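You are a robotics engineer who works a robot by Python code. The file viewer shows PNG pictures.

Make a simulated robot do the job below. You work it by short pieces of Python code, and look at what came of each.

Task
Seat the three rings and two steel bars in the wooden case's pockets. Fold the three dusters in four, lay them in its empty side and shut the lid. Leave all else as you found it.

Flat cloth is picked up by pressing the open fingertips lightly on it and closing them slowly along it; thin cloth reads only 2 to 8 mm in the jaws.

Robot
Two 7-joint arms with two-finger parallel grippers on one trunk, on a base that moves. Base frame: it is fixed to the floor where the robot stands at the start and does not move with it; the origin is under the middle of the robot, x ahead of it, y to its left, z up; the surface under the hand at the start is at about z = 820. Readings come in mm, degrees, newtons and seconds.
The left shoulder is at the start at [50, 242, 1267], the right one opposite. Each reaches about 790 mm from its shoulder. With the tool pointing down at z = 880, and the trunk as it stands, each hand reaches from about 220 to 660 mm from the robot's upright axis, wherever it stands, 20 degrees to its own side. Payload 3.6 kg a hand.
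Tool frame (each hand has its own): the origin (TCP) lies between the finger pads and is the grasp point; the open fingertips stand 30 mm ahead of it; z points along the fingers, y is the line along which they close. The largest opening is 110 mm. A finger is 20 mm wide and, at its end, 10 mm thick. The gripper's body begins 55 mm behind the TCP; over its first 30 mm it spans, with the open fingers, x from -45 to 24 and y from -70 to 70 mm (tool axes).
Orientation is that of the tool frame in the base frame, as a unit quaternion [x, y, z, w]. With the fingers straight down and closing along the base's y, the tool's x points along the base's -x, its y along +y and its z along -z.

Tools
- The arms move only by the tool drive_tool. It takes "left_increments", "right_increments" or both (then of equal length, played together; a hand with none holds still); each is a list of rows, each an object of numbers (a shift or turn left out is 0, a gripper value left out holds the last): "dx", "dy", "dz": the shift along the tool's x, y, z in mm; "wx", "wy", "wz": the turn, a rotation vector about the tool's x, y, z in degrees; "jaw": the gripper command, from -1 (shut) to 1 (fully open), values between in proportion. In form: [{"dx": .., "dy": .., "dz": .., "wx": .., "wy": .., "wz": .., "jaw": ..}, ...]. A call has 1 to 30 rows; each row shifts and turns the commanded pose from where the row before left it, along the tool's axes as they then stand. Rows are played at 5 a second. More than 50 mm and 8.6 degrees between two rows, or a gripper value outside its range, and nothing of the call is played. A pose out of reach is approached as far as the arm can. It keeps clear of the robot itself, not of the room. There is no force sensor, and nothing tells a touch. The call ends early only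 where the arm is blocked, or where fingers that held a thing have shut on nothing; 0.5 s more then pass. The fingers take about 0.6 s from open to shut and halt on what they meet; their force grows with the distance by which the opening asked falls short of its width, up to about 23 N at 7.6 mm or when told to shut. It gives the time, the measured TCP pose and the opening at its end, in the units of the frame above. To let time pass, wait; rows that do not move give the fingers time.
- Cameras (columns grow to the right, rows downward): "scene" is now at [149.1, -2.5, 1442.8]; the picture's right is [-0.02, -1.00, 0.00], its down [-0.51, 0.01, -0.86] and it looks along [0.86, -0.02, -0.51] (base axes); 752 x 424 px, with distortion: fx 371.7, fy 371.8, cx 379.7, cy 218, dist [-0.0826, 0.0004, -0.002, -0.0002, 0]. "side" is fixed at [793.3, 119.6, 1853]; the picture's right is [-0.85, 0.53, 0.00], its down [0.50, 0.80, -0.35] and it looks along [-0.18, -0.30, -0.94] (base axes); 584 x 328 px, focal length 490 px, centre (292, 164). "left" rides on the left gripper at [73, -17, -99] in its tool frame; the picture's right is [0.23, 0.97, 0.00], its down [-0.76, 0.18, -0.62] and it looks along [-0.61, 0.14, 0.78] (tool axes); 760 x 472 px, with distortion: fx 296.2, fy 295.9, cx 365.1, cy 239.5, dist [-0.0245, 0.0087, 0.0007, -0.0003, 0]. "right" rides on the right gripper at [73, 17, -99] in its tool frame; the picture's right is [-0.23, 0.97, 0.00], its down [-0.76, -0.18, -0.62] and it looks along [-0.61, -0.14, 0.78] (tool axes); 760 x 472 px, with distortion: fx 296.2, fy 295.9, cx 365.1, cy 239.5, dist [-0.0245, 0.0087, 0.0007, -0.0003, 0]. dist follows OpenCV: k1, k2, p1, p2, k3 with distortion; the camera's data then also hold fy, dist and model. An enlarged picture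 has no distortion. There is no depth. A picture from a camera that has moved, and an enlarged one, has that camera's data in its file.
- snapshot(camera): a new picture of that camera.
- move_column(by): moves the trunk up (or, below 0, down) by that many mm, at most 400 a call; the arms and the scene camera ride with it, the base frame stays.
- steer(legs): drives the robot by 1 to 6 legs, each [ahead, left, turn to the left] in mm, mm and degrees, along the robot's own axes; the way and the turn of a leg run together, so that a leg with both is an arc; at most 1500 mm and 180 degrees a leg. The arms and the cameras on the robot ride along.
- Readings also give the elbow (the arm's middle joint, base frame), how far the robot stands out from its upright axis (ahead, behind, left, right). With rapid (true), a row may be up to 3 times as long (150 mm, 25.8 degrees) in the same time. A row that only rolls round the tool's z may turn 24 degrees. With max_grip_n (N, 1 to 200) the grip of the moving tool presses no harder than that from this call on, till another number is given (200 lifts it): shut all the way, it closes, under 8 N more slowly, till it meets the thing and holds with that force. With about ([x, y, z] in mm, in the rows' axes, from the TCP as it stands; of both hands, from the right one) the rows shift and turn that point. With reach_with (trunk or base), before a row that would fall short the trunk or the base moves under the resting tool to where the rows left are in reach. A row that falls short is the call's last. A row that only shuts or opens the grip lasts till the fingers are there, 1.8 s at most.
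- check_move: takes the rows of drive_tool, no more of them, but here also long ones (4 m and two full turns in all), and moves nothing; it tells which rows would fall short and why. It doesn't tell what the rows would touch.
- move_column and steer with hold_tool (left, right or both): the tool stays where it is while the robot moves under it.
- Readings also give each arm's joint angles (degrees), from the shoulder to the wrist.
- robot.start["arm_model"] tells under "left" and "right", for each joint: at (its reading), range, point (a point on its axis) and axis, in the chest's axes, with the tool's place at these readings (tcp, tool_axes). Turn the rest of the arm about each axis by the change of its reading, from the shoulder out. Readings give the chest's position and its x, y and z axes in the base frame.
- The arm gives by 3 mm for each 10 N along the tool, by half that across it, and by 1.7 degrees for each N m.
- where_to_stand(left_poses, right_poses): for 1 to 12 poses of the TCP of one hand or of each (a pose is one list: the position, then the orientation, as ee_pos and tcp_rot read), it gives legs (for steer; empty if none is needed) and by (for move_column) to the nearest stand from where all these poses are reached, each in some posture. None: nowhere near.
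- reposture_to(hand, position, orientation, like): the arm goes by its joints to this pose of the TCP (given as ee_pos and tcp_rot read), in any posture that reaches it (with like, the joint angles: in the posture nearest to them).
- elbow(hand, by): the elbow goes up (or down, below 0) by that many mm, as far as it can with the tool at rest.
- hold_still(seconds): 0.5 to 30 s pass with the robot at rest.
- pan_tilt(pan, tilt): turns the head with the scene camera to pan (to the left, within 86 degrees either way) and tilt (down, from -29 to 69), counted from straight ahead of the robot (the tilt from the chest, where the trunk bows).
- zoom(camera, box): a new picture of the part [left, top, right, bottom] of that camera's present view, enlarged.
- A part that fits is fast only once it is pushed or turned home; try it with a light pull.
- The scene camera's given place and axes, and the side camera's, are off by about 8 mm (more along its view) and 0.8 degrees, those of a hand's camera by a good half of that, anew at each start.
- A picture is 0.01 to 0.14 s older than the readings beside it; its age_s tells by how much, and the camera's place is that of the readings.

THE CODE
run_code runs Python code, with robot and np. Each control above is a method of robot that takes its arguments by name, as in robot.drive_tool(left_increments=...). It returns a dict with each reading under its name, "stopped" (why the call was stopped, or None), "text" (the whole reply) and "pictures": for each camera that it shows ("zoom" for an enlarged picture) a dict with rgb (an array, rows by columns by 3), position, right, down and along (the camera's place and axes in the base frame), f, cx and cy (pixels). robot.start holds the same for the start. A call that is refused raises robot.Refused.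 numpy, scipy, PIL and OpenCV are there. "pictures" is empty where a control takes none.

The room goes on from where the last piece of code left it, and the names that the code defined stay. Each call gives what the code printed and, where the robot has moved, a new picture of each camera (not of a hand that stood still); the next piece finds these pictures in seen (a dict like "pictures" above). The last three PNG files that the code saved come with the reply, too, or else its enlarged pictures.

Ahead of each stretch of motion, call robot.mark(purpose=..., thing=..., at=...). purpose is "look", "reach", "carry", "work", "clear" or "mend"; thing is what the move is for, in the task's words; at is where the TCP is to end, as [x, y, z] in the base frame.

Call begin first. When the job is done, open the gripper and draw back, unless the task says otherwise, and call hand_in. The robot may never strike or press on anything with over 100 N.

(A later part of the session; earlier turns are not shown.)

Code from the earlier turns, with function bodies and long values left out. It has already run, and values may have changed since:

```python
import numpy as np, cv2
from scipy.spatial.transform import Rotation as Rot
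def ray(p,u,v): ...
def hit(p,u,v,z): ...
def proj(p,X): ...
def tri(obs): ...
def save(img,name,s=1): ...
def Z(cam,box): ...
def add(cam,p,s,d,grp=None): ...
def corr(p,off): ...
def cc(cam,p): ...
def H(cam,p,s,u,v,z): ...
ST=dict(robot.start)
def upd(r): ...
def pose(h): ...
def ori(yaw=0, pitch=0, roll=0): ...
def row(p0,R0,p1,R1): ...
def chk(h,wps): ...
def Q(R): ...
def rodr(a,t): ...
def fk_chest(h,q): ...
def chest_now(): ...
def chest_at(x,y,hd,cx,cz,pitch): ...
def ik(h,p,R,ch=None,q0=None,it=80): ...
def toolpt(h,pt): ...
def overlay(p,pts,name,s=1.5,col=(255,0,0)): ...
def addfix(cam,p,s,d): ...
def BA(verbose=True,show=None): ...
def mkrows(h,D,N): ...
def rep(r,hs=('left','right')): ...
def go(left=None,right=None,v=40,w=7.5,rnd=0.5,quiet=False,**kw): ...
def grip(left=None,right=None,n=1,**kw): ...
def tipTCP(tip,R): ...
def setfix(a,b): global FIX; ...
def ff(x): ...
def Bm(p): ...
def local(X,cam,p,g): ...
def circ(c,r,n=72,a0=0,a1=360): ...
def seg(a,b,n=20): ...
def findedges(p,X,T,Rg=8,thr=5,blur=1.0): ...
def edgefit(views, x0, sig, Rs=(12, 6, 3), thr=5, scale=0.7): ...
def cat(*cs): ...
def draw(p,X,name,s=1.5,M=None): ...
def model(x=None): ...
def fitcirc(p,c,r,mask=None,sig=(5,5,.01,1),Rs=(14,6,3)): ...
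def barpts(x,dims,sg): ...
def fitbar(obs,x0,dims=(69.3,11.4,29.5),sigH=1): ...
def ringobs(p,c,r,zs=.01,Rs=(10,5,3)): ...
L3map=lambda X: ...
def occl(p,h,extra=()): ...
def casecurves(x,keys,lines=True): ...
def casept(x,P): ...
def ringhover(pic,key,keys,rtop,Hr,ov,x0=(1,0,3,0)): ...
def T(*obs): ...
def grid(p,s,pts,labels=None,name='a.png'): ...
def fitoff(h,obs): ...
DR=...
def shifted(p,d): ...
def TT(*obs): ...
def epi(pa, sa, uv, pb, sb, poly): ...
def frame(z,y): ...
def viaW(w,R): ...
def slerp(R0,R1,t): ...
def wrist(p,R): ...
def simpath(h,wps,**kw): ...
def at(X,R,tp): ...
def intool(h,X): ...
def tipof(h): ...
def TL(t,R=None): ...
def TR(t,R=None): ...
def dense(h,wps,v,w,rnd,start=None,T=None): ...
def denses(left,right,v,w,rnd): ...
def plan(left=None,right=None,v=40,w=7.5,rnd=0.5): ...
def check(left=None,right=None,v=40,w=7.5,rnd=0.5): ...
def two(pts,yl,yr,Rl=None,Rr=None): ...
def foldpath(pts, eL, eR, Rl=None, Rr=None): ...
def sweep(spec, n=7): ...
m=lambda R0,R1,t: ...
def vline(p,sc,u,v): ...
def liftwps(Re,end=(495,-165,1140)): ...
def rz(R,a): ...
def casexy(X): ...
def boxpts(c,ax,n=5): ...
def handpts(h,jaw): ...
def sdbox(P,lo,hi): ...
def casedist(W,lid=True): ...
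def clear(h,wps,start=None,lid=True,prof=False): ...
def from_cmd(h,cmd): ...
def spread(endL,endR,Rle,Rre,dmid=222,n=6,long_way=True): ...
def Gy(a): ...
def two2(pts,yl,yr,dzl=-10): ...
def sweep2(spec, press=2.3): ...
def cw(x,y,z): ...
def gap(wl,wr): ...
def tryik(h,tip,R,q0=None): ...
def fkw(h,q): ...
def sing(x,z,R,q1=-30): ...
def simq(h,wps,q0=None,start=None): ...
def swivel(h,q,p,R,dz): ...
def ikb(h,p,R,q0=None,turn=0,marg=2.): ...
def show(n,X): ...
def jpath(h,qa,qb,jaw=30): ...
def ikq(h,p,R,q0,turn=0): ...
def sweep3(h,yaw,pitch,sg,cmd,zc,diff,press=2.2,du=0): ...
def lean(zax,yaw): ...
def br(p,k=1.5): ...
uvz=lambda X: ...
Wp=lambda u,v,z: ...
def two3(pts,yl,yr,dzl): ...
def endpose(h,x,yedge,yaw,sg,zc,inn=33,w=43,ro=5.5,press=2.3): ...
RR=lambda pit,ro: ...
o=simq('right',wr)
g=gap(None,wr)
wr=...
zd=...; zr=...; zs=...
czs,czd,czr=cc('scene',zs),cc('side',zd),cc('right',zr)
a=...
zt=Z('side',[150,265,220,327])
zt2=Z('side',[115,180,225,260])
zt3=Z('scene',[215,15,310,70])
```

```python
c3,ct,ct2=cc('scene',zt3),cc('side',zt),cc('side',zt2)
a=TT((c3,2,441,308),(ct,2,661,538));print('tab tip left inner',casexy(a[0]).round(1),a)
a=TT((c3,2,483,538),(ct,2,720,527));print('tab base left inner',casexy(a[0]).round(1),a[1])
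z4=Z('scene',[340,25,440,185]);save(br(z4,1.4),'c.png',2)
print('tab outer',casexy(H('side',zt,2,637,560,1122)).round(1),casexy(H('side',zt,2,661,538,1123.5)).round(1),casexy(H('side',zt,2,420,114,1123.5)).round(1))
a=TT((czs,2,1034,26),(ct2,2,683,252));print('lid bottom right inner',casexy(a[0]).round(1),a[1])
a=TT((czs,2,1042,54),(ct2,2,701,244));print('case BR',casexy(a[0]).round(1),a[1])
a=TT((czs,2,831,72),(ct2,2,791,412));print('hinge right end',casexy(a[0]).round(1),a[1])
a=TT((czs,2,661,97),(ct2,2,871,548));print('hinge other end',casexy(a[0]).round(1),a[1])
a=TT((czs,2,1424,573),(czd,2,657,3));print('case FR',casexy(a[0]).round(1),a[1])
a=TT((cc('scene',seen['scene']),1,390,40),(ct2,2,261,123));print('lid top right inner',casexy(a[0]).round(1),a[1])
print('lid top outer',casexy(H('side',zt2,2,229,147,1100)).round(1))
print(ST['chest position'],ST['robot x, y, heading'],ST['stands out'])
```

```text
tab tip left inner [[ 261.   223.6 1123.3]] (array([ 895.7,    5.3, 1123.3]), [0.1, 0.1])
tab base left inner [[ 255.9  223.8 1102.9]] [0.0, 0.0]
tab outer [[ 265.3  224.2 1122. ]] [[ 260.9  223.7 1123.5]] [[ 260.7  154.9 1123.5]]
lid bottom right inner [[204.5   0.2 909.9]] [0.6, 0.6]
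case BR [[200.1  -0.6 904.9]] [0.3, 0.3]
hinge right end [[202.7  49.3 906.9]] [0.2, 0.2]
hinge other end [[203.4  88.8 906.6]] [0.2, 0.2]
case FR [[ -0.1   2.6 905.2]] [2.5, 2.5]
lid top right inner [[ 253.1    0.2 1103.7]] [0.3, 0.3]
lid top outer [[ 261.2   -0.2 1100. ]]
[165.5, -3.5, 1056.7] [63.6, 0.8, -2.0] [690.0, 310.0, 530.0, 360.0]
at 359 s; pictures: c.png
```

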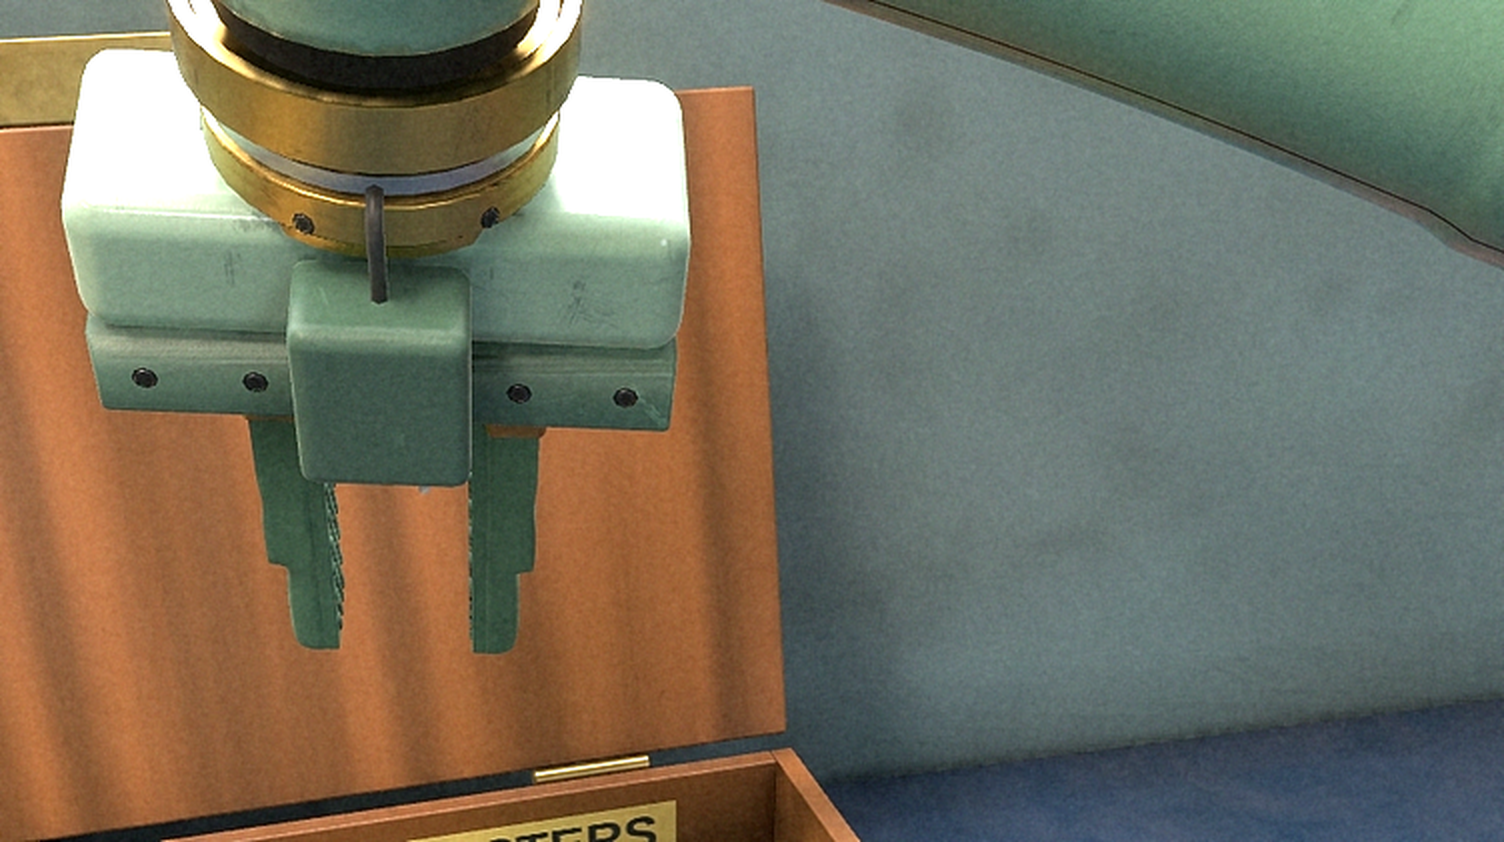

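```python
HG=np.array([203.,906.5])
def lidpt(th,r,n,y=189.5):
    t=np.radians(th);p=HG+r*np.array([-np.cos(t),np.sin(t)])+n*np.array([np.sin(t),np.cos(t)]);return cw(p[0],y,p[1])
def lidR(beta,side=90,yaw=0):
    return Rot.from_euler('z',2+yaw,degrees=True)*Gy(-(90-beta))*ori(side)
print(lidpt(104.1,224.4,1.5),lidpt(0,224.4,1.5))
for side in (90,270):
  for y in (189.5,168):
    for beta in (35,45,55,65):
      for yaw in (0,15):
        R=lidR(beta,side,yaw);tip=lidpt(104.1,224.4,4.5,y)+12*R.apply([0,0,1])
        q,e,el=ikb('right',TR(tip,R),R,q0=[125,10,-80,40,-135,110,120 if side==90 else -60]);print(side,y,beta,yaw,q,e,el)
```

```text
[ 895.   -28.9 1123.8] [614.7 -38.7 908. ]
90 189.5 35 0 [124, -17, -75, 11, -139, 66, 101] 11.3 [455.0, -137.0, 1145.0]
90 189.5 35 15 [123, -13, -68, 11, -127, 63, 80] 5.7 [461.0, -158.0, 1146.0]
90 189.5 45 0 [126, -16, -78, 11, -132, 73, 95] 33.6 [454.0, -142.0, 1151.0]
90 189.5 45 15 [125, -13, -72, 11, -125, 70, 77] 29.2 [459.0, -159.0, 1153.0]
90 189.5 55 0 [127, -15, -79, 11, -129, 79, 91] 57.1 [454.0, -146.0, 1156.0]
90 189.5 55 15 [126, -13, -77, 11, -121, 77, 75] 53.9 [458.0, -159.0, 1157.0]
90 189.5 65 0 [127, -14, -75, 11, -131, 86, 87] 81.5 [454.0, -150.0, 1160.0]
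90 189.5 65 15 [127, -13, -75, 11, -125, 84, 72] 79.2 [457.0, -159.0, 1160.0]
90 168 35 0 [124, -15, -76, 11, -136, 66, 98] 6.2 [458.0, -147.0, 1146.0]
90 168 35 15 [123, -11, -69, 11, -126, 64, 77] 1.7 [464.0, -169.0, 1148.0]
90 168 45 0 [126, -14, -78, 11, -132, 73, 93] 28.9 [457.0, -151.0, 1153.0]
90 168 45 15 [125, -11, -72, 11, -124, 71, 75] 25.4 [462.0, -168.0, 1154.0]
90 168 55 0 [126, -13, -77, 11, -131, 80, 89] 52.7 [456.0, -155.0, 1158.0]
90 168 55 15 [126, -11, -76, 11, -122, 78, 72] 50.1 [460.0, -168.0, 1158.0]
90 168 65 0 [127, -13, -77, 11, -129, 86, 85] 77.3 [456.0, -159.0, 1161.0]
90 168 65 15 [127, -11, -76, 11, -124, 85, 70] 75.5 [459.0, -168.0, 1161.0]
270 189.5 35 0 [124, -17, -75, 11, -138, 66, -79] 11.3 [455.0, -137.0, 1145.0]
270 189.5 35 15 [123, -13, -69, 11, -126, 63, -100] 5.7 [461.0, -158.0, 1146.0]
270 189.5 45 0 [126, -16, -78, 11, -132, 73, -85] 33.5 [454.0, -142.0, 1151.0]
270 189.5 45 15 [125, -13, -72, 11, -125, 70, -103] 29.2 [459.0, -159.0, 1153.0]
270 189.5 55 0 [127, -15, -82, 11, -126, 79, -89] 57.1 [454.0, -146.0, 1156.0]
270 189.5 55 15 [126, -13, -77, 11, -121, 77, -105] 53.9 [458.0, -159.0, 1157.0]
270 189.5 65 0 [127, -14, -81, 11, -126, 85, -93] 81.4 [454.0, -150.0, 1160.0]
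270 189.5 65 15 [127, -13, -81, 11, -118, 84, -108] 79.2 [457.0, -159.0, 1160.0]
270 168 35 0 [124, -15, -76, 11, -136, 66, -82] 6.1 [458.0, -147.0, 1146.0]
270 168 35 15 [123, -11, -69, 11, -126, 64, -103] 1.7 [464.0, -169.0, 1148.0]
270 168 45 0 [126, -14, -78, 11, -132, 73, -87] 28.8 [457.0, -151.0, 1153.0]
270 168 45 15 [125, -11, -72, 11, -125, 72, -105] 25.4 [462.0, -169.0, 1154.0]
270 168 55 0 [127, -13, -79, 11, -129, 80, -91] 52.7 [456.0, -155.0, 1158.0]
270 168 55 15 [126, -11, -78, 11, -120, 78, -108] 50.1 [460.0, -168.0, 1158.0]
270 168 65 0 [127, -13, -81, 11, -125, 86, -95] 77.3 [456.0, -159.0, 1161.0]
270 168 65 15 [127, -11, -80, 11, -120, 85, -110] 75.5 [459.0, -168.0, 1161.0]
at 359 s; pictures: none, as the robot has not moved
```

```python
def cage(th,beta,jaw,d=12.,gapfar=3.,side=90,y=185.,yaw=0):
    # pose that has the tab's outer tip corner d behind the fingertips and gapfar off the far (upper) pad
    R=lidR(beta,side,yaw);z=R.apply([0,0,1]);up=R.apply([0,1,0])
    if up@np.array([np.sin(np.radians(beta)),0,np.cos(np.radians(beta))])<0: up=-up
    c=lidpt(th,224.4,7.5,y);tip=c+d*z+(gapfar-jaw/2)*up
    return (TR(tip,R),R,jaw)
def wneed(th,beta,d=12.):
    m=np.radians(th-beta)
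    if m>=0:
        L=(d+6*np.sin(m))/np.cos(m);return 6*np.cos(m)+L*np.sin(m)+(1.5/np.cos(m) if L>20 else 0)
    return 6*np.cos(m)+d*np.tan(-m)
for turn in (15,20,25,30):
    for side in (90,270):
        q=[125,10,-80,40,-135,110,120 if side==90 else -60];out=[]
        for th,beta in [(104.1,55),(90,55),(70,55),(50,48),(30,32),(10,20),(0,16)]:
            w=cage(th,beta,wneed(th,beta)+6,side=side);q,e,el=ikb('right',w[0],w[1],q0=q,turn=turn);out.append((th,q,float(e),el))
        if side==90: print('turn',turn);[print('  ',o) for o in out]
print([round(wneed(t,b),1) for t,b in [(104.1,55),(90,55),(70,55),(50,48),(30,32),(10,20),(0,16)]])
```

```text
turn 15
   (104.1, [128, 1, -82, 11, -136, 96, 82], 1.3, [511.0, -118.0, 1171.0])
   (90, [130, 19, -84, 52, -139, 107, 98], 0.0, [524.0, -216.0, 1173.0])
   (70, [131, 29, -84, 80, -141, 115, 111], 0.0, [517.0, -275.0, 1173.0])
   (50, [129, 38, -84, 107, -149, 118, 127], 0.0, [511.0, -317.0, 1155.0])
   (30, [138, 39, -105, 133, -162, 111, 159], 0.0, [496.0, -328.0, 1179.0])
   (10, [142, 32, -118, 138, -162, 109, 170], 56.7, [498.0, -293.0, 1200.0])
   (0, [139, 29, -120, 136, -162, 110, 170], 85.8, [509.0, -275.0, 1190.0])
turn 20
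   (104.1, [129, 20, -86, 39, -138, 102, 92], 0.0, [545.0, -179.0, 1166.0])
   (90, [131, 29, -87, 62, -139, 109, 101], 0.0, [539.0, -231.0, 1173.0])
   (70, [134, 38, -87, 86, -141, 117, 112], 0.0, [528.0, -281.0, 1173.0])
   (50, [132, 46, -86, 113, -148, 120, 128], 0.0, [521.0, -319.0, 1155.0])
   (30, [142, 46, -109, 138, -162, 114, 159], 0.0, [505.0, -327.0, 1180.0])
   (10, [145, 38, -122, 142, -162, 112, 170], 58.8, [510.0, -289.0, 1202.0])
   (0, [142, 36, -123, 141, -162, 111, 170], 88.8, [520.0, -277.0, 1192.0])
turn 25
   (104.1, [130, 31, -88, 51, -139, 105, 96], 0.0, [561.0, -200.0, 1163.0])
   (90, [134, 38, -89, 69, -140, 112, 102], 0.0, [552.0, -240.0, 1171.0])
   (70, [136, 46, -89, 92, -141, 120, 112], 0.0, [539.0, -284.0, 1169.0])
   (50, [135, 54, -88, 117, -148, 123, 127], 0.0, [530.0, -318.0, 1151.0])
   (30, [147, 53, -113, 142, -162, 116, 158], 2.4, [514.0, -325.0, 1177.0])
   (10, [147, 40, -125, 142, -162, 116, 170], 64.8, [528.0, -265.0, 1204.0])
   (0, [144, 39, -127, 142, -162, 115, 170], 92.8, [536.0, -257.0, 1193.0])
turn 30
   (104.1, [132, 41, -89, 60, -141, 108, 97], 0.0, [573.0, -211.0, 1159.0])
   (90, [136, 47, -90, 76, -142, 115, 102], 0.0, [563.0, -245.0, 1165.0])
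   (70, [139, 54, -91, 97, -144, 123, 110], 0.0, [548.0, -284.0, 1162.0])
   (50, [138, 62, -90, 121, -150, 126, 125], 0.0, [538.0, -316.0, 1143.0])
   (30, [168, 52, -135, 142, -149, 104, 167], 18.5, [498.0, -309.0, 1223.0])
   (10, [150, 43, -130, 142, -162, 120, 170], 75.3, [544.0, -241.0, 1205.0])
   (0, [146, 42, -131, 142, -162, 119, 170], 100.2, [553.0, -233.0, 1194.0])
[np.float64(25.3), np.float64(15.7), np.float64(9.4), np.float64(6.4), np.float64(6.4), np.float64(8.0), np.float64(9.2)]
at 359 s; pictures: none, as the robot has not moved
```

```python
for turn in (12,16,20):
  for b0,b1,yw in [(48,50,0),(50,58,0),(50,50,-15)]:
    q=[125,10,-80,40,-135,110,120];out=[]
    for th in (104.1,80,50,25,0):
        beta=b0+(b1-b0)*(104.1-th)/104.1
        w=cage(th,beta,wneed(th,beta)+6,yaw=yw*(104.1-th)/104.1);q,e,el=ikb('right',w[0],w[1],q0=q,turn=turn);out.append((q,float(e)))
    print(turn,b0,b1,yw,out[0],out[3],out[4],el)
```

```text
12 48 50 0 ([126, 7, -82, 34, -138, 91, 97], 0.0) ([124, 36, -87, 123, -151, 118, 142], 0.0) ([116, 36, -97, 132, -162, 114, 156], 0.0) [514.0, -329.0, 1092.0]
12 50 58 0 ([127, 3, -82, 25, -137, 92, 92], 0.0) ([123, 36, -85, 118, -145, 119, 138], 0.0) ([113, 37, -90, 127, -154, 116, 149], 0.0) [515.0, -332.0, 1079.0]
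12 50 50 -15 ([127, 3, -82, 25, -137, 92, 92], 0.0) ([127, 31, -91, 119, -153, 126, 148], 0.0) ([119, 28, -100, 126, -162, 125, 165], 0.0) [524.0, -289.0, 1109.0]
16 48 50 0 ([126, 18, -84, 46, -140, 95, 101], 0.0) ([125, 42, -88, 127, -152, 120, 142], 0.0) ([118, 42, -99, 136, -162, 115, 157], 0.0) [525.0, -327.0, 1096.0]
16 50 58 0 ([127, 16, -84, 41, -139, 96, 98], 0.0) ([125, 42, -86, 122, -145, 120, 139], 0.0) ([114, 43, -91, 132, -154, 117, 150], 0.0) [525.0, -331.0, 1081.0]
16 50 50 -15 ([127, 16, -84, 41, -139, 96, 98], 0.0) ([128, 37, -92, 123, -154, 128, 149], 0.0) ([121, 34, -102, 130, -162, 126, 167], 0.0) [536.0, -286.0, 1112.0]
20 48 50 0 ([127, 27, -85, 55, -142, 97, 104], 0.0) ([127, 49, -89, 131, -152, 122, 142], 0.0) ([120, 48, -101, 140, -162, 116, 159], 0.0) [533.0, -325.0, 1100.0]
20 50 58 0 ([127, 25, -85, 51, -140, 99, 101], 0.0) ([126, 48, -86, 126, -145, 122, 139], 0.0) ([114, 49, -92, 136, -155, 118, 151], 0.0) [533.0, -330.0, 1080.0]
20 50 50 -15 ([127, 25, -85, 51, -140, 99, 101], 0.0) ([130, 43, -92, 127, -154, 131, 149], 0.0) ([123, 40, -104, 134, -162, 127, 168], 0.0) [546.0, -283.0, 1115.0]
at 359 s; pictures: none, as the robot has not moved
```

```python
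wc=cage(104.1,50,31)
robot.mark(purpose='reach',thing="the lid's brass tab",at=[float(v) for v in wc[0]])
r=upd(robot.steer(legs=[[0,0,15]],hold_tool='right'));rep(r,['left','right']);print(ST['robot x, y, heading'],ST['chest position'])
Rc=wc[1];zc_=Rc.apply([0,0,1])
pre=cage(104.1,50,40,gapfar=7)
Rm=slerp(pose('right')[1],Rc,.6)
wr=[(TR([790,-55,1120],Rm),Rm,36),(pre[0]-62*zc_+[0,0,-8],Rc,40),(pre[0]-30*zc_,Rc,40,14)]
o=simq('right',wr);print(o[::6].round(),o[:,7].max());a=clear('right',wr,prof=True);c=check(None,wr,v=35,w=8)
```

```text
t=361.6 stopped=None
 left [ 522.   272.7 1027.5] zaxis [0.372, -0.229, -0.899] yaxis [0.373, 0.924, -0.081] w=20.7 q=[134, 52, -94, 118, 129, -87, 59] el=[261, 529, 1150]
 right [ 710.4  -78.8 1044.1] zaxis [0.417, -0.018, -0.909] yaxis [-0.182, -0.981, -0.064] w=30.0 q=[126, 40, -87, 95, -137, 118, 38] el=[512, -328, 1139]
[59.4, -2.1, 13.0] [162.7, 23.8, 1057.0]
[[ 126.   40.  -87.   95. -137.  118.   38.    0.  512. -327. 1138.]
 [ 126.   39.  -85.   92. -138.  118.   43.    0.  514. -320. 1141.]
 [ 127.   35.  -81.   84. -141.  119.   55.    0.  518. -303. 1149.]
 [ 128.   31.  -78.   76. -144.  119.   67.    0.  521. -281. 1158.]
 [ 127.   26.  -75.   66. -149.  116.   79.    0.  526. -252. 1160.]
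 [ 126.   18.  -72.   53. -154.  112.   91.    0.  529. -214. 1162.]
 [ 125.   14.  -70.   44. -154.  106.   92.    0.  530. -191. 1156.]] 0.009583088290876788
right clearance [case, table] {'cam': [140.9, 339.9], 'body': [106.6, 255.9], 'wrist': [172.5, 319.2], 'fingers': [24.7, 194.5]}
{'cam': [144.0, 144.0, 148.0, 154.0, 162.0, 170.0, 179.0, 183.0, 179.0, 174.0, 168.0, 157.0, 144.0, 141.0], 'body': [160.0, 158.0, 150.0, 143.0, 140.0, 142.0, 147.0, 150.0, 146.0, 141.0, 135.0, 122.0, 110.0, 107.0], 'wrist': [199.0, 199.0, 198.0, 199.0, 203.0, 208.0, 214.0, 216.0, 211.0, 206.0, 200.0, 188.0, 175.0, 172.0], 'fingers': [121.0, 124.0, 117.0, 108.0, 99.0, 91.0, 83.0, 74.0, 63.0, 57.0, 53.0, 41.0, 28.0, 25.0]}
14 rows: every row is in reach
at 362 s; pictures: scene, left, side
```

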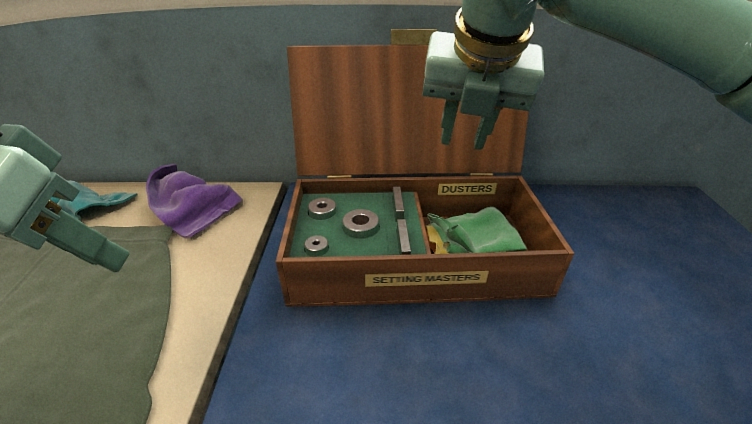

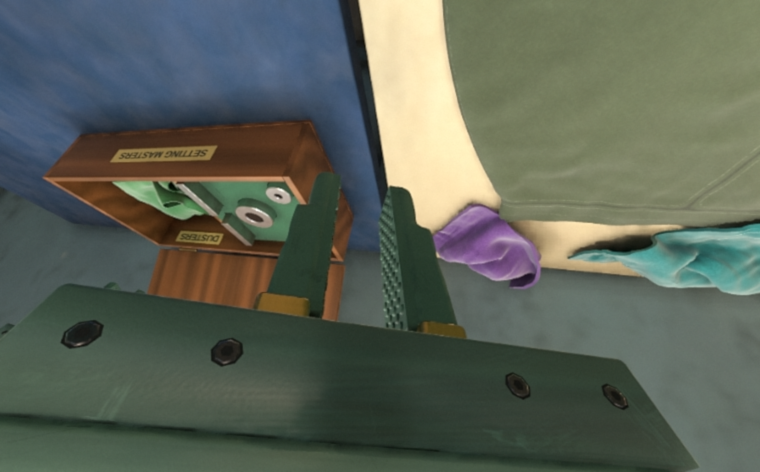

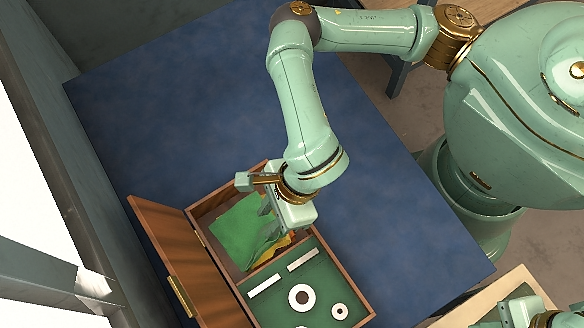

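```python
zs=Z('scene',[275,165,575,275]);save(br(zs,1.4),'a.png',2)
zl=Z('left',[90,150,240,250]);save(br(zl,1.4),'b.png',2)
zd=Z('side',[230,230,390,327]);save(br(zd,1.0),'c.png',2)
```

```text
at 362 s; pictures: a.png, b.png, c.png
```

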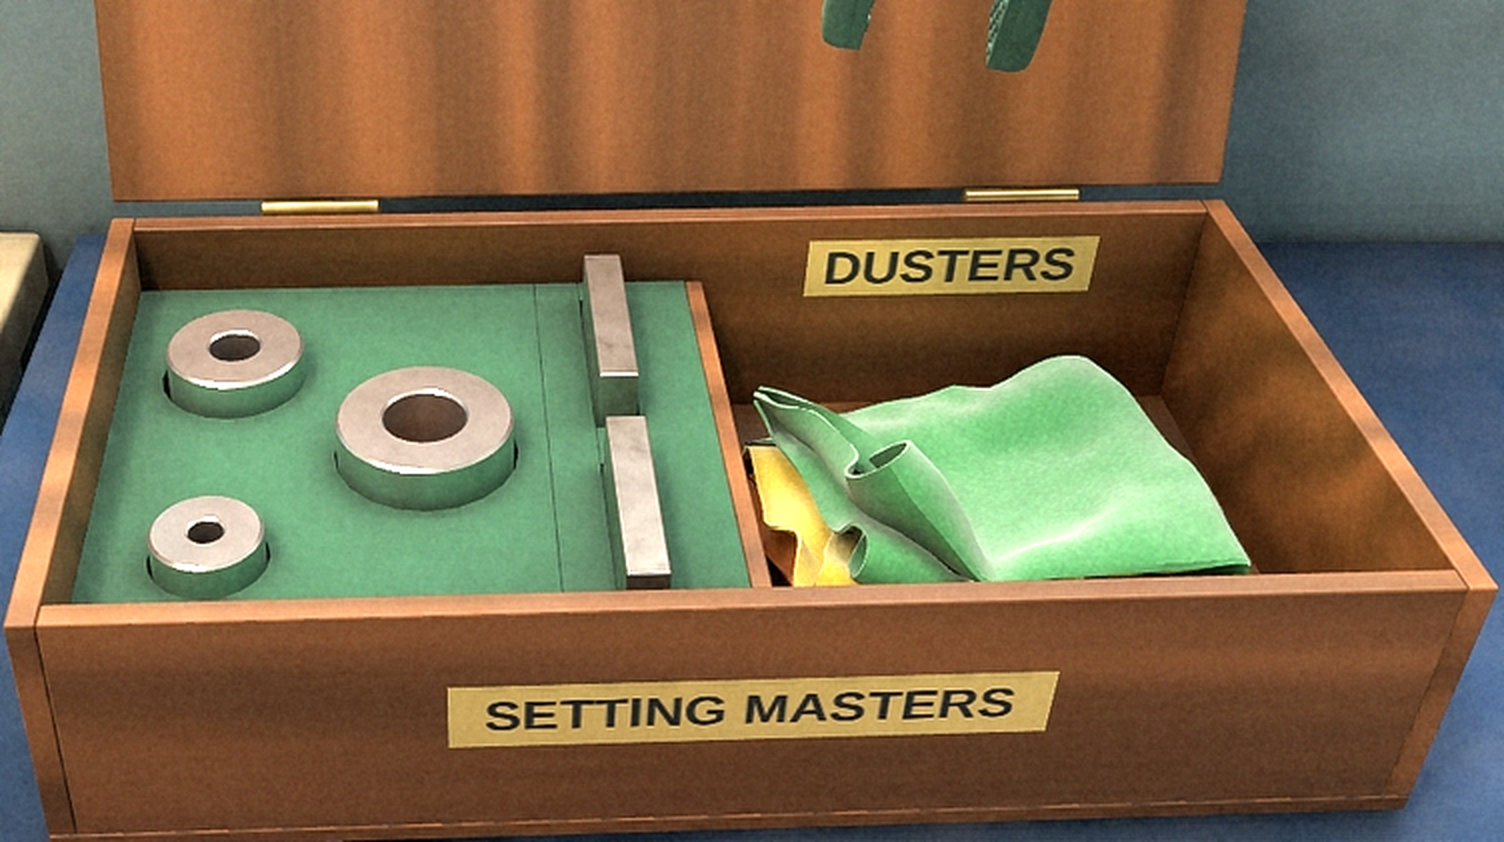

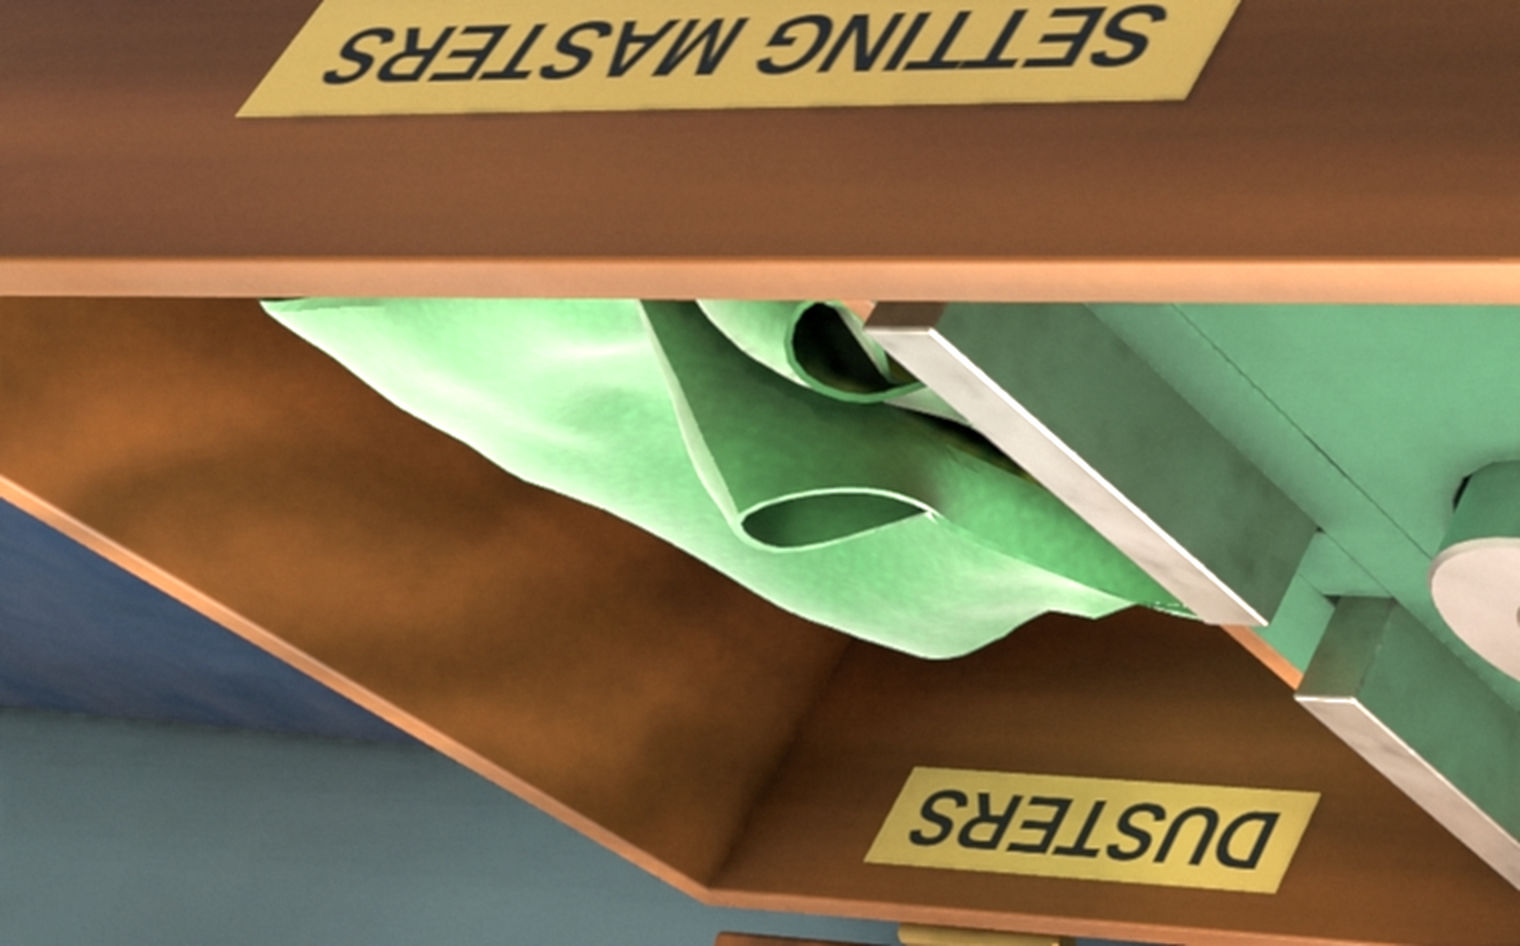

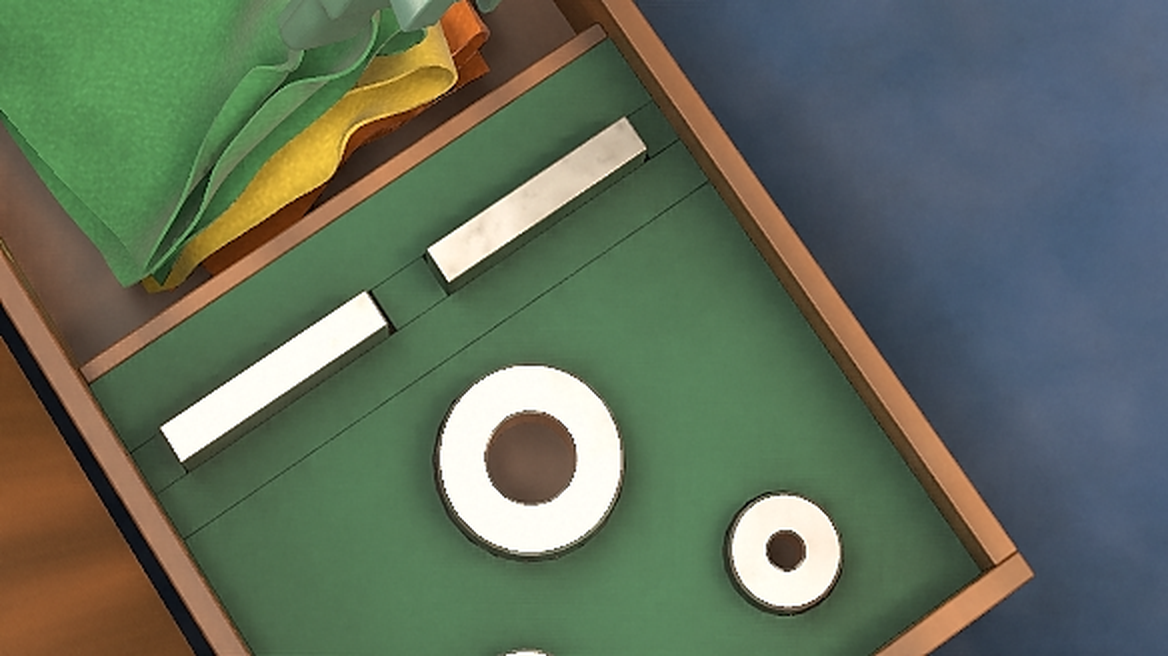

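```python
czs,czl,czd=cc('scene',zs),cc('left',zl),cc('side',zd)
print('rim check',casexy(TT((czs,2,1207,204),(czl,2,706,889))[0]).round(1))
for uv in [(741,524),(775,548),(850,490),(932,512)]:
    a=epi(czl,2,uv,czs,2,[(848,474),(862,474),(885,468),(903,455),(908,443),(895,444),(875,455)]);print(casexy(a[0]).round(),a[1:])
a=TT((czs,2,907,443),(czl,2,745,535));print(casexy(a[0]).round(),a[1])
a=TT((czs,2,626,577),(czd,2,646,151),(czl,2,933,330));print('bar top',casexy(a[0]).round(1),a[1])
a=TT((czs,2,600,373),(czd,2,388,325),(czl,2,1353,699));print('bar top',casexy(a[0]).round(1),a[1])
```

```text
rim check [[202.1   2.  900.8]]
[[ 76. 136. 894.]] (np.float64(0.0), (901, 456))
[[ 82. 137. 894.]] (np.float64(0.27), (895, 444))
[[ 82. 145. 883.]] (np.float64(0.07), (862, 474))
[[111. 125. 866.]] (np.float64(0.01), (901, 456))
[[ 79. 133. 894.]] [1.0, 1.0]
bar top [[ 22.7 222.3 897.5]] [1.0, 1.0, 1.6]
bar top [[113.1 222.1 898.4]] [1.3, 1.1, 1.6]
at 362 s; pictures: none, as the robot has not moved
```

```python
r=go(None,wr,v=35,w=8)
zr=Z('right',[240,60,520,290]);save(br(zr,1.3),'a.png',2)
zd=Z('side',[140,245,240,327]);save(br(zd,1.2),'b.png',2)
zs=Z('scene',[360,0,500,90]);save(br(zs,1.4),'c.png',2);print(casexy(tipof('right')))
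```

```text
t=364.9 stopped=None
 right [ 856.2  -30.9 1146.9] zaxis [0.642, 0.02, -0.767] yaxis [-0.766, -0.027, -0.642] w=38.9 q=[128, 15, -82, 43, -142, 100, 97] el=[524, -195, 1172]
[[ 243.8  185.1 1127.8]]
at 365 s; pictures: scene, right, side, a.png, b.png, c.png
```

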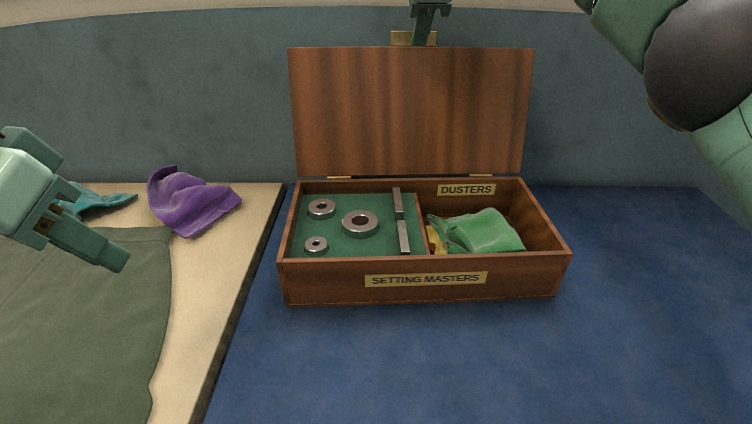

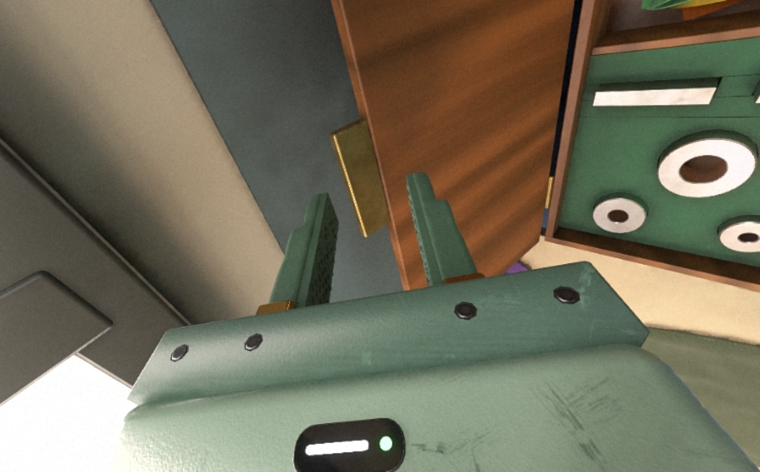

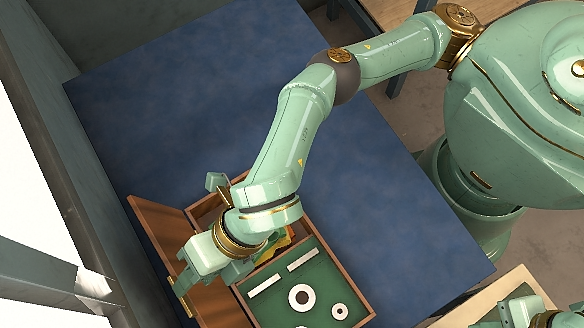

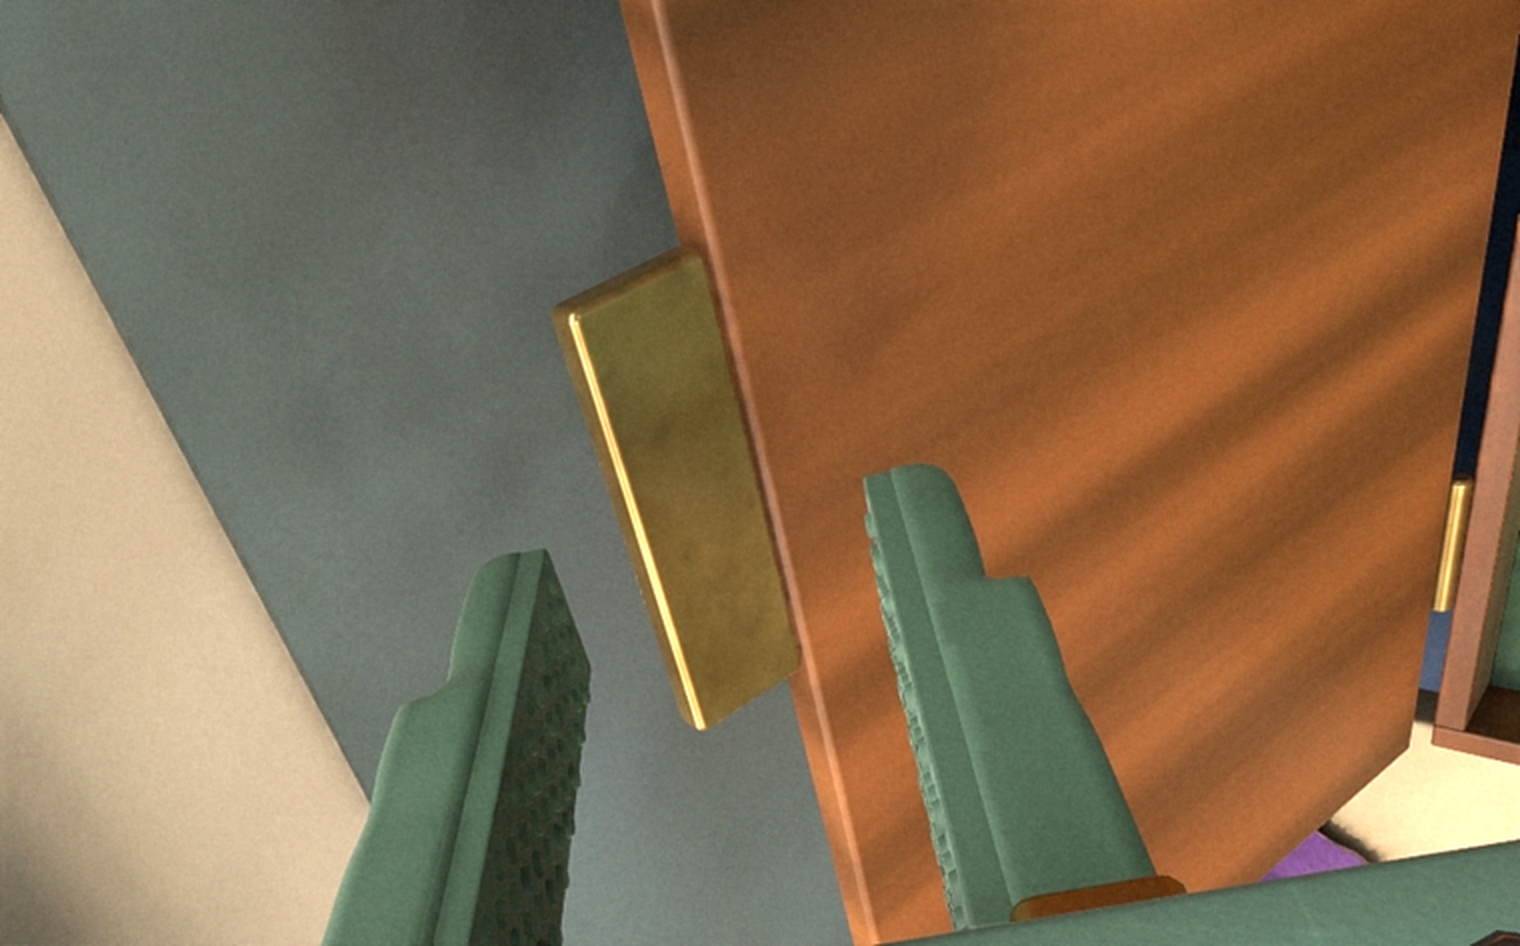

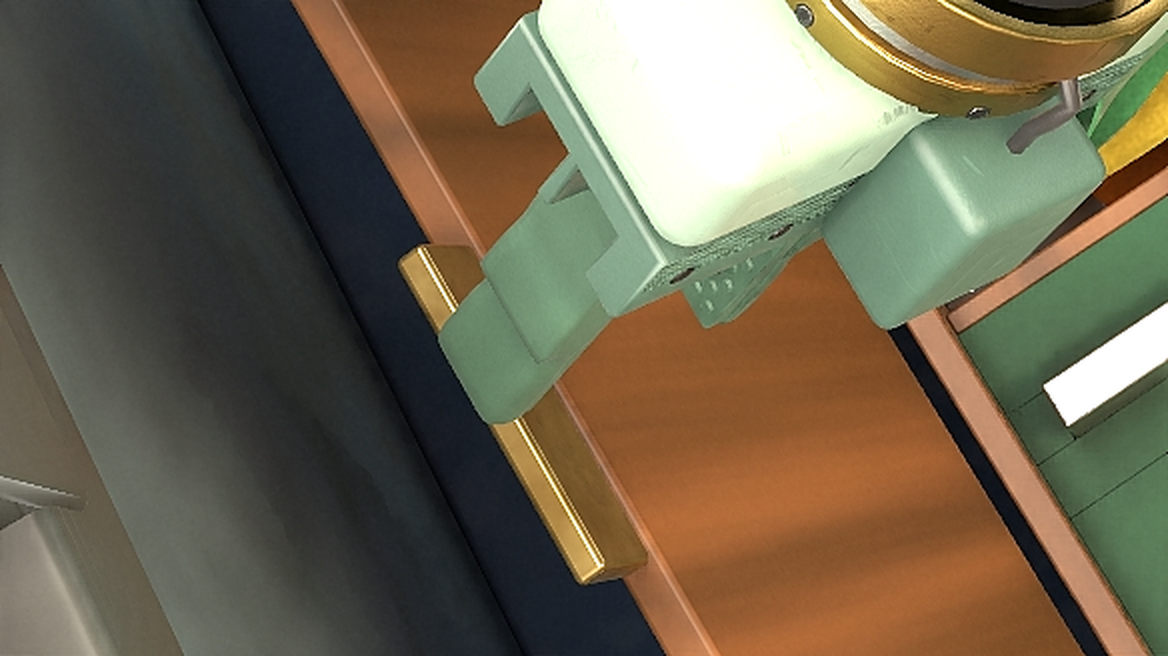

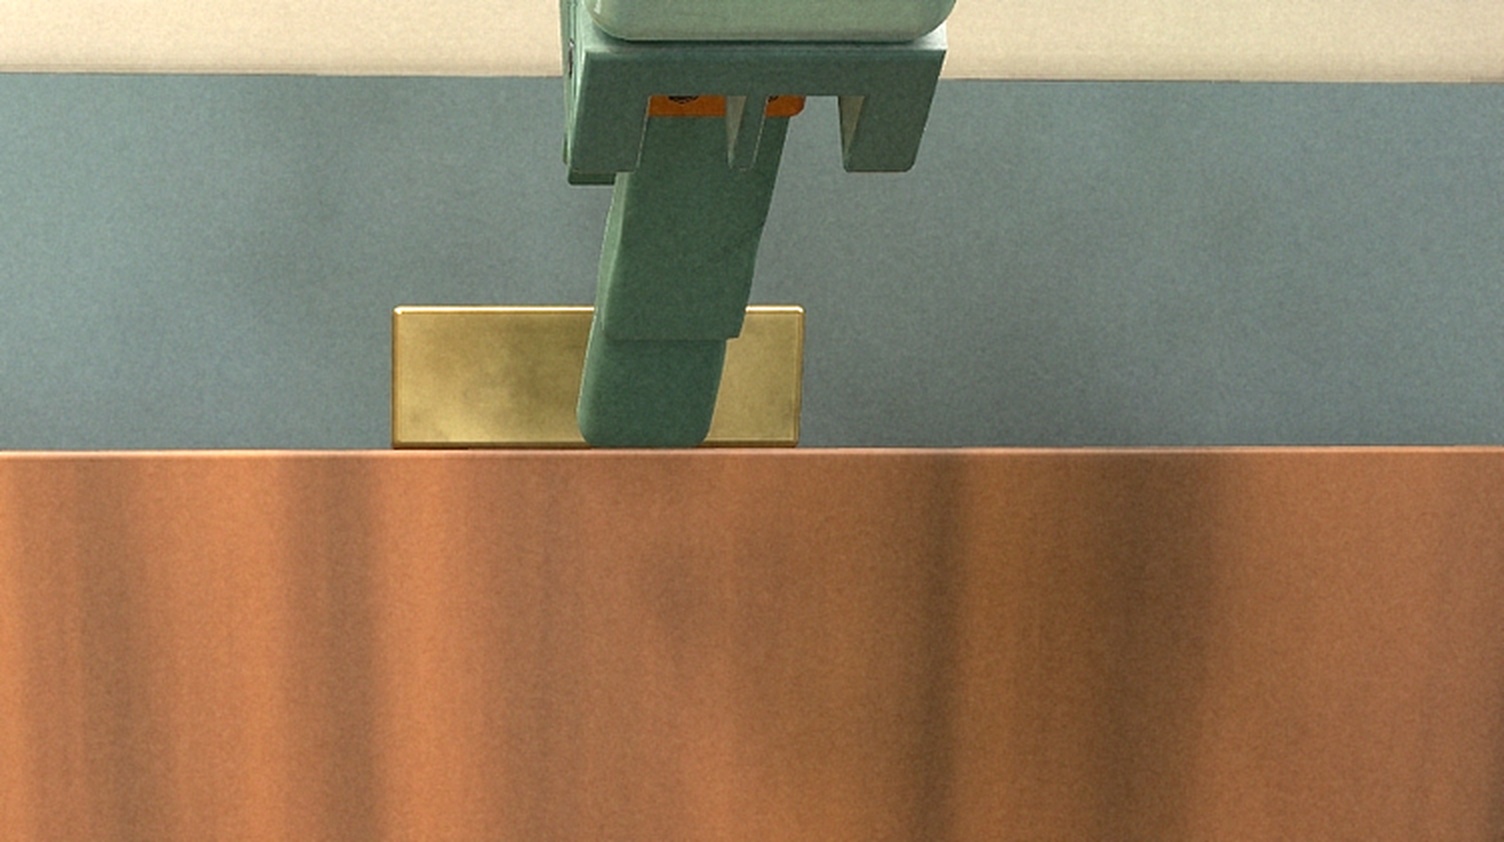

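```python
czr,czd,czs=cc('right',zr),cc('side',zd),cc('scene',zs)
for nm,o,exp in [('tip right',[(czr,2,576,320),(czd,2,421,247),(czs,2,803,309)],lidpt(104.1,224.4,1.5,155)),('tip left',[(czr,2,702,727),(czd,2,604,570),(czs,2,393,309)],lidpt(104.1,224.4,1.5,224))]:
    a=TT(*o);b=TT(*o[:2]);print(nm,a[0].round(1),a[1],b[0].round(1),b[1],'expected',exp.round(1),'in tool',intool('right',b[0]+DR).round(1),intool('right',exp+DR).round(1))
w=38.9/2+1
P=[toolpt('right',p)-DR for p in [(10,-w,30),(-10,-w,30),(10,w,30),(-10,w,30)]]
print('right cam: expected',(proj(czr,P)*2).round().tolist(),'seen (543,550),(590,668),(865,480)')
print('side cam: expected',(proj(czd,P)*2).round().tolist(),'seen last (707,327)')
print('scene cam: expected',(proj(czs,P)*2).round().tolist())
print('tab in right cam expected',(proj(czr,[lidpt(104.1,224.4,1.5,155),lidpt(104.1,224.4,1.5,224)])*2).round().tolist())
print('tab in scene cam expected',(proj(czs,[lidpt(104.1,224.4,1.5,155),lidpt(104.1,224.4,1.5,224)])*2).round().tolist())
```

```text
tip right [ 895.9  -62.9 1122.6] [2.8, 1.9, 1.5] [ 896.9  -62.3 1120.3] [2.1, 2.1] expected [ 896.3  -63.3 1123.8] in tool [29.  -7.5 46. ] [30.1 -9.2 43. ]
tip left [ 894.4    5.7 1122.1] [2.4, 1.4, 1.6] [ 895.     6.3 1119.6] [1.4, 1.4] expected [ 893.8    5.6 1123.8] in tool [-39.6  -7.5  46.8] [-38.9  -9.2  42.9]
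right cam: expected [[501.0, 523.0], [550.0, 650.0], [819.0, 451.0], [846.0, 587.0]] seen (543,550),(590,668),(865,480)
side cam: expected [[457.0, 322.0], [511.0, 417.0], [634.0, 245.0], [687.0, 335.0]] seen last (707,327)
scene cam: expected [[688.0, 193.0], [568.0, 193.0], [704.0, 404.0], [581.0, 405.0]]
tab in right cam expected [[545.0, 312.0], [683.0, 736.0]]
tab in scene cam expected [[799.0, 308.0], [391.0, 308.0]]
at 365 s; pictures: none, as the robot has not moved
```

```python
def cage2(th,beta,pu,pl,d=13.,off=(3.5,0,0),y=185.):
    R=lidR(beta,90,0);z=R.apply([0,0,1]);up=-R.apply([0,1,0])
    prof=[(150,0),(203,0),(203,1.5),(224.4,1.5),(224.4,7.5),(203,7.5),(203,9),(150,9)]
    P=np.concatenate([np.linspace(lidpt(th,*prof[i],y),lidpt(th,*prof[i+1],y),120) for i in range(len(prof)-1)])
    c=lidpt(th,224.4,4.5,y);a=(P-c)@z;w=(P-c)@up;w=w[a<=d]
    wu,wl_=w.max()+pu,w.min()-pl
    tip=c+d*z+(wu+wl_)/2*up+np.array(off)
    return (TR(tip,R),R,float(wu-wl_))
bet=lambda th:50+5*(104.1-th)/104.1
ins=cage2(104.1,50,3.5,3.5,d=15);print(ins[0],ins[2])
arc1=[ins+(7,)]+[cage2(th,bet(th),pu,pl,d=dd)+(7,) for th,pu,pl,dd in [(102.5,0,6,16),(97,0,6,15),(91,1,5,14),(84,3,3,13)]]
arc2=[cage2(th,bet(th),pu,pl) for th,pu,pl in [(76,4.5,1,),(68,5,0),(60,5,0),(52,5,0),(44,5,0),(36,5,0),(28,5,0),(20,5,0),(13,5,0)]]
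arc3=[cage2(th,bet(th),pu,pl) for th,pu,pl in [(7,5,0),(2,5,0),(0,5,0)]]
for w in arc1+arc2+arc3: print(casexy(w[0]+w[1].apply([0,0,30])-DR).round(1),round(w[2],1))
o=simq('right',arc1+arc2+arc3);print(o[::4].round(),o[:,7].max())
clear('right',arc1+arc2+arc3,lid=False);gap(None,arc1+arc2+arc3);check(None,arc1+arc2+arc3,v=16)
```

```text
[ 877.4  -30.4 1122.1] 37.03050528705657
[[ 265.   184.9 1103. ]] 37.0
[[ 257.5  184.9 1102.1]] 35.7
[[ 237.8  184.9 1108.8]] 30.3
[[ 216.3  184.9 1113.8]] 25.9
[[ 192.   184.9 1117. ]] 20.5
[[ 163.5  184.9 1114.2]] 17.5
[[ 135.   184.9 1106.3]] 14.8
[[ 107.4  184.9 1093.8]] 12.8
[[  81.8  184.9 1077.3]] 11.1
[[  58.9  184.9 1057.4]] 13.0
[[  39.1  184.9 1034.4]] 15.0
[[  23.   184.9 1008.9]] 17.3
[[ 10.8 184.9 981.3]] 19.8
[[  3.8 184.9 956.1]] 22.7
[[  1.5 184.9 934.6]] 27.8
[[  1.2 184.9 916.1]] 31.2
[[  1.7 184.9 908.8]] 33.0
[[ 128.   15.  -82.   43. -141.  100.   97.    0.  525. -194. 1171.]
 [ 127.   14.  -82.   41. -141.   99.   96.    0.  526. -189. 1167.]
 [ 126.   13.  -81.   37. -141.   96.   96.    0.  528. -180. 1159.]
 [ 125.   16.  -82.   44. -142.   98.   99.    0.  530. -198. 1158.]
 [ 126.   19.  -82.   52. -142.  101.  101.    0.  529. -215. 1161.]
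 [ 127.   22.  -83.   58. -143.  104.  103.    0.  527. -230. 1165.]
 [ 128.   24.  -83.   65. -143.  107.  106.    0.  525. -244. 1167.]
 [ 130.   32.  -84.   88. -144.  115.  116.    0.  516. -289. 1167.]
 [ 126.   39.  -84.  112. -147.  120.  130.    0.  512. -322. 1144.]
 [ 116.   42.  -87.  126. -154.  118.  143.    0.  519. -332. 1097.]] 0.008393145493474205
right clearance [case, table] {'cam': [120.8, 163.8], 'body': [86.3, 125.8], 'wrist': [152.2, 187.1], 'fingers': [11.8, 73.1]}
hand gap 231.3
38 rows: every row is in reach
at 365 s; pictures: scene, side
```

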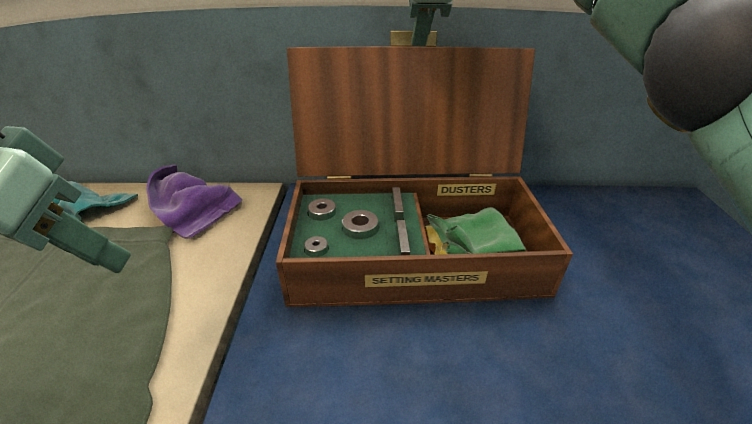

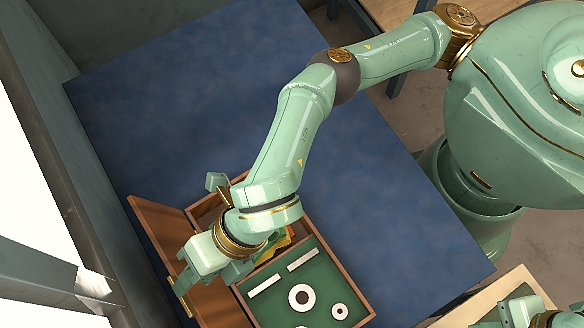

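```python
w0=(ins[0]-18*ins[1].apply([0,0,1]),ins[1],38,8)
r=go(None,[w0,(ins[0],ins[1],38,7)],v=8,rnd=0.3)
zr=Z('right',[270,90,490,280]);save(br(zr,1.3),'a.png',2)
zd=Z('side',[140,255,230,327]);save(br(zd,1.2),'b.png',2)
print(casexy(tipof('right')),pose('right')[0]-ins[0])
```

```text
t=366.4 stopped=None
 right [ 877.4  -30.4 1122.1] zaxis [0.643, 0.023, -0.766] yaxis [-0.765, -0.029, -0.643] w=38.9 q=[125, 12, -81, 36, -141, 95, 96] el=[528, -178, 1158]
[[ 265.   184.9 1103. ]] [-0.  0. -0.]
at 366 s; pictures: scene, right, side, a.png, b.png
```

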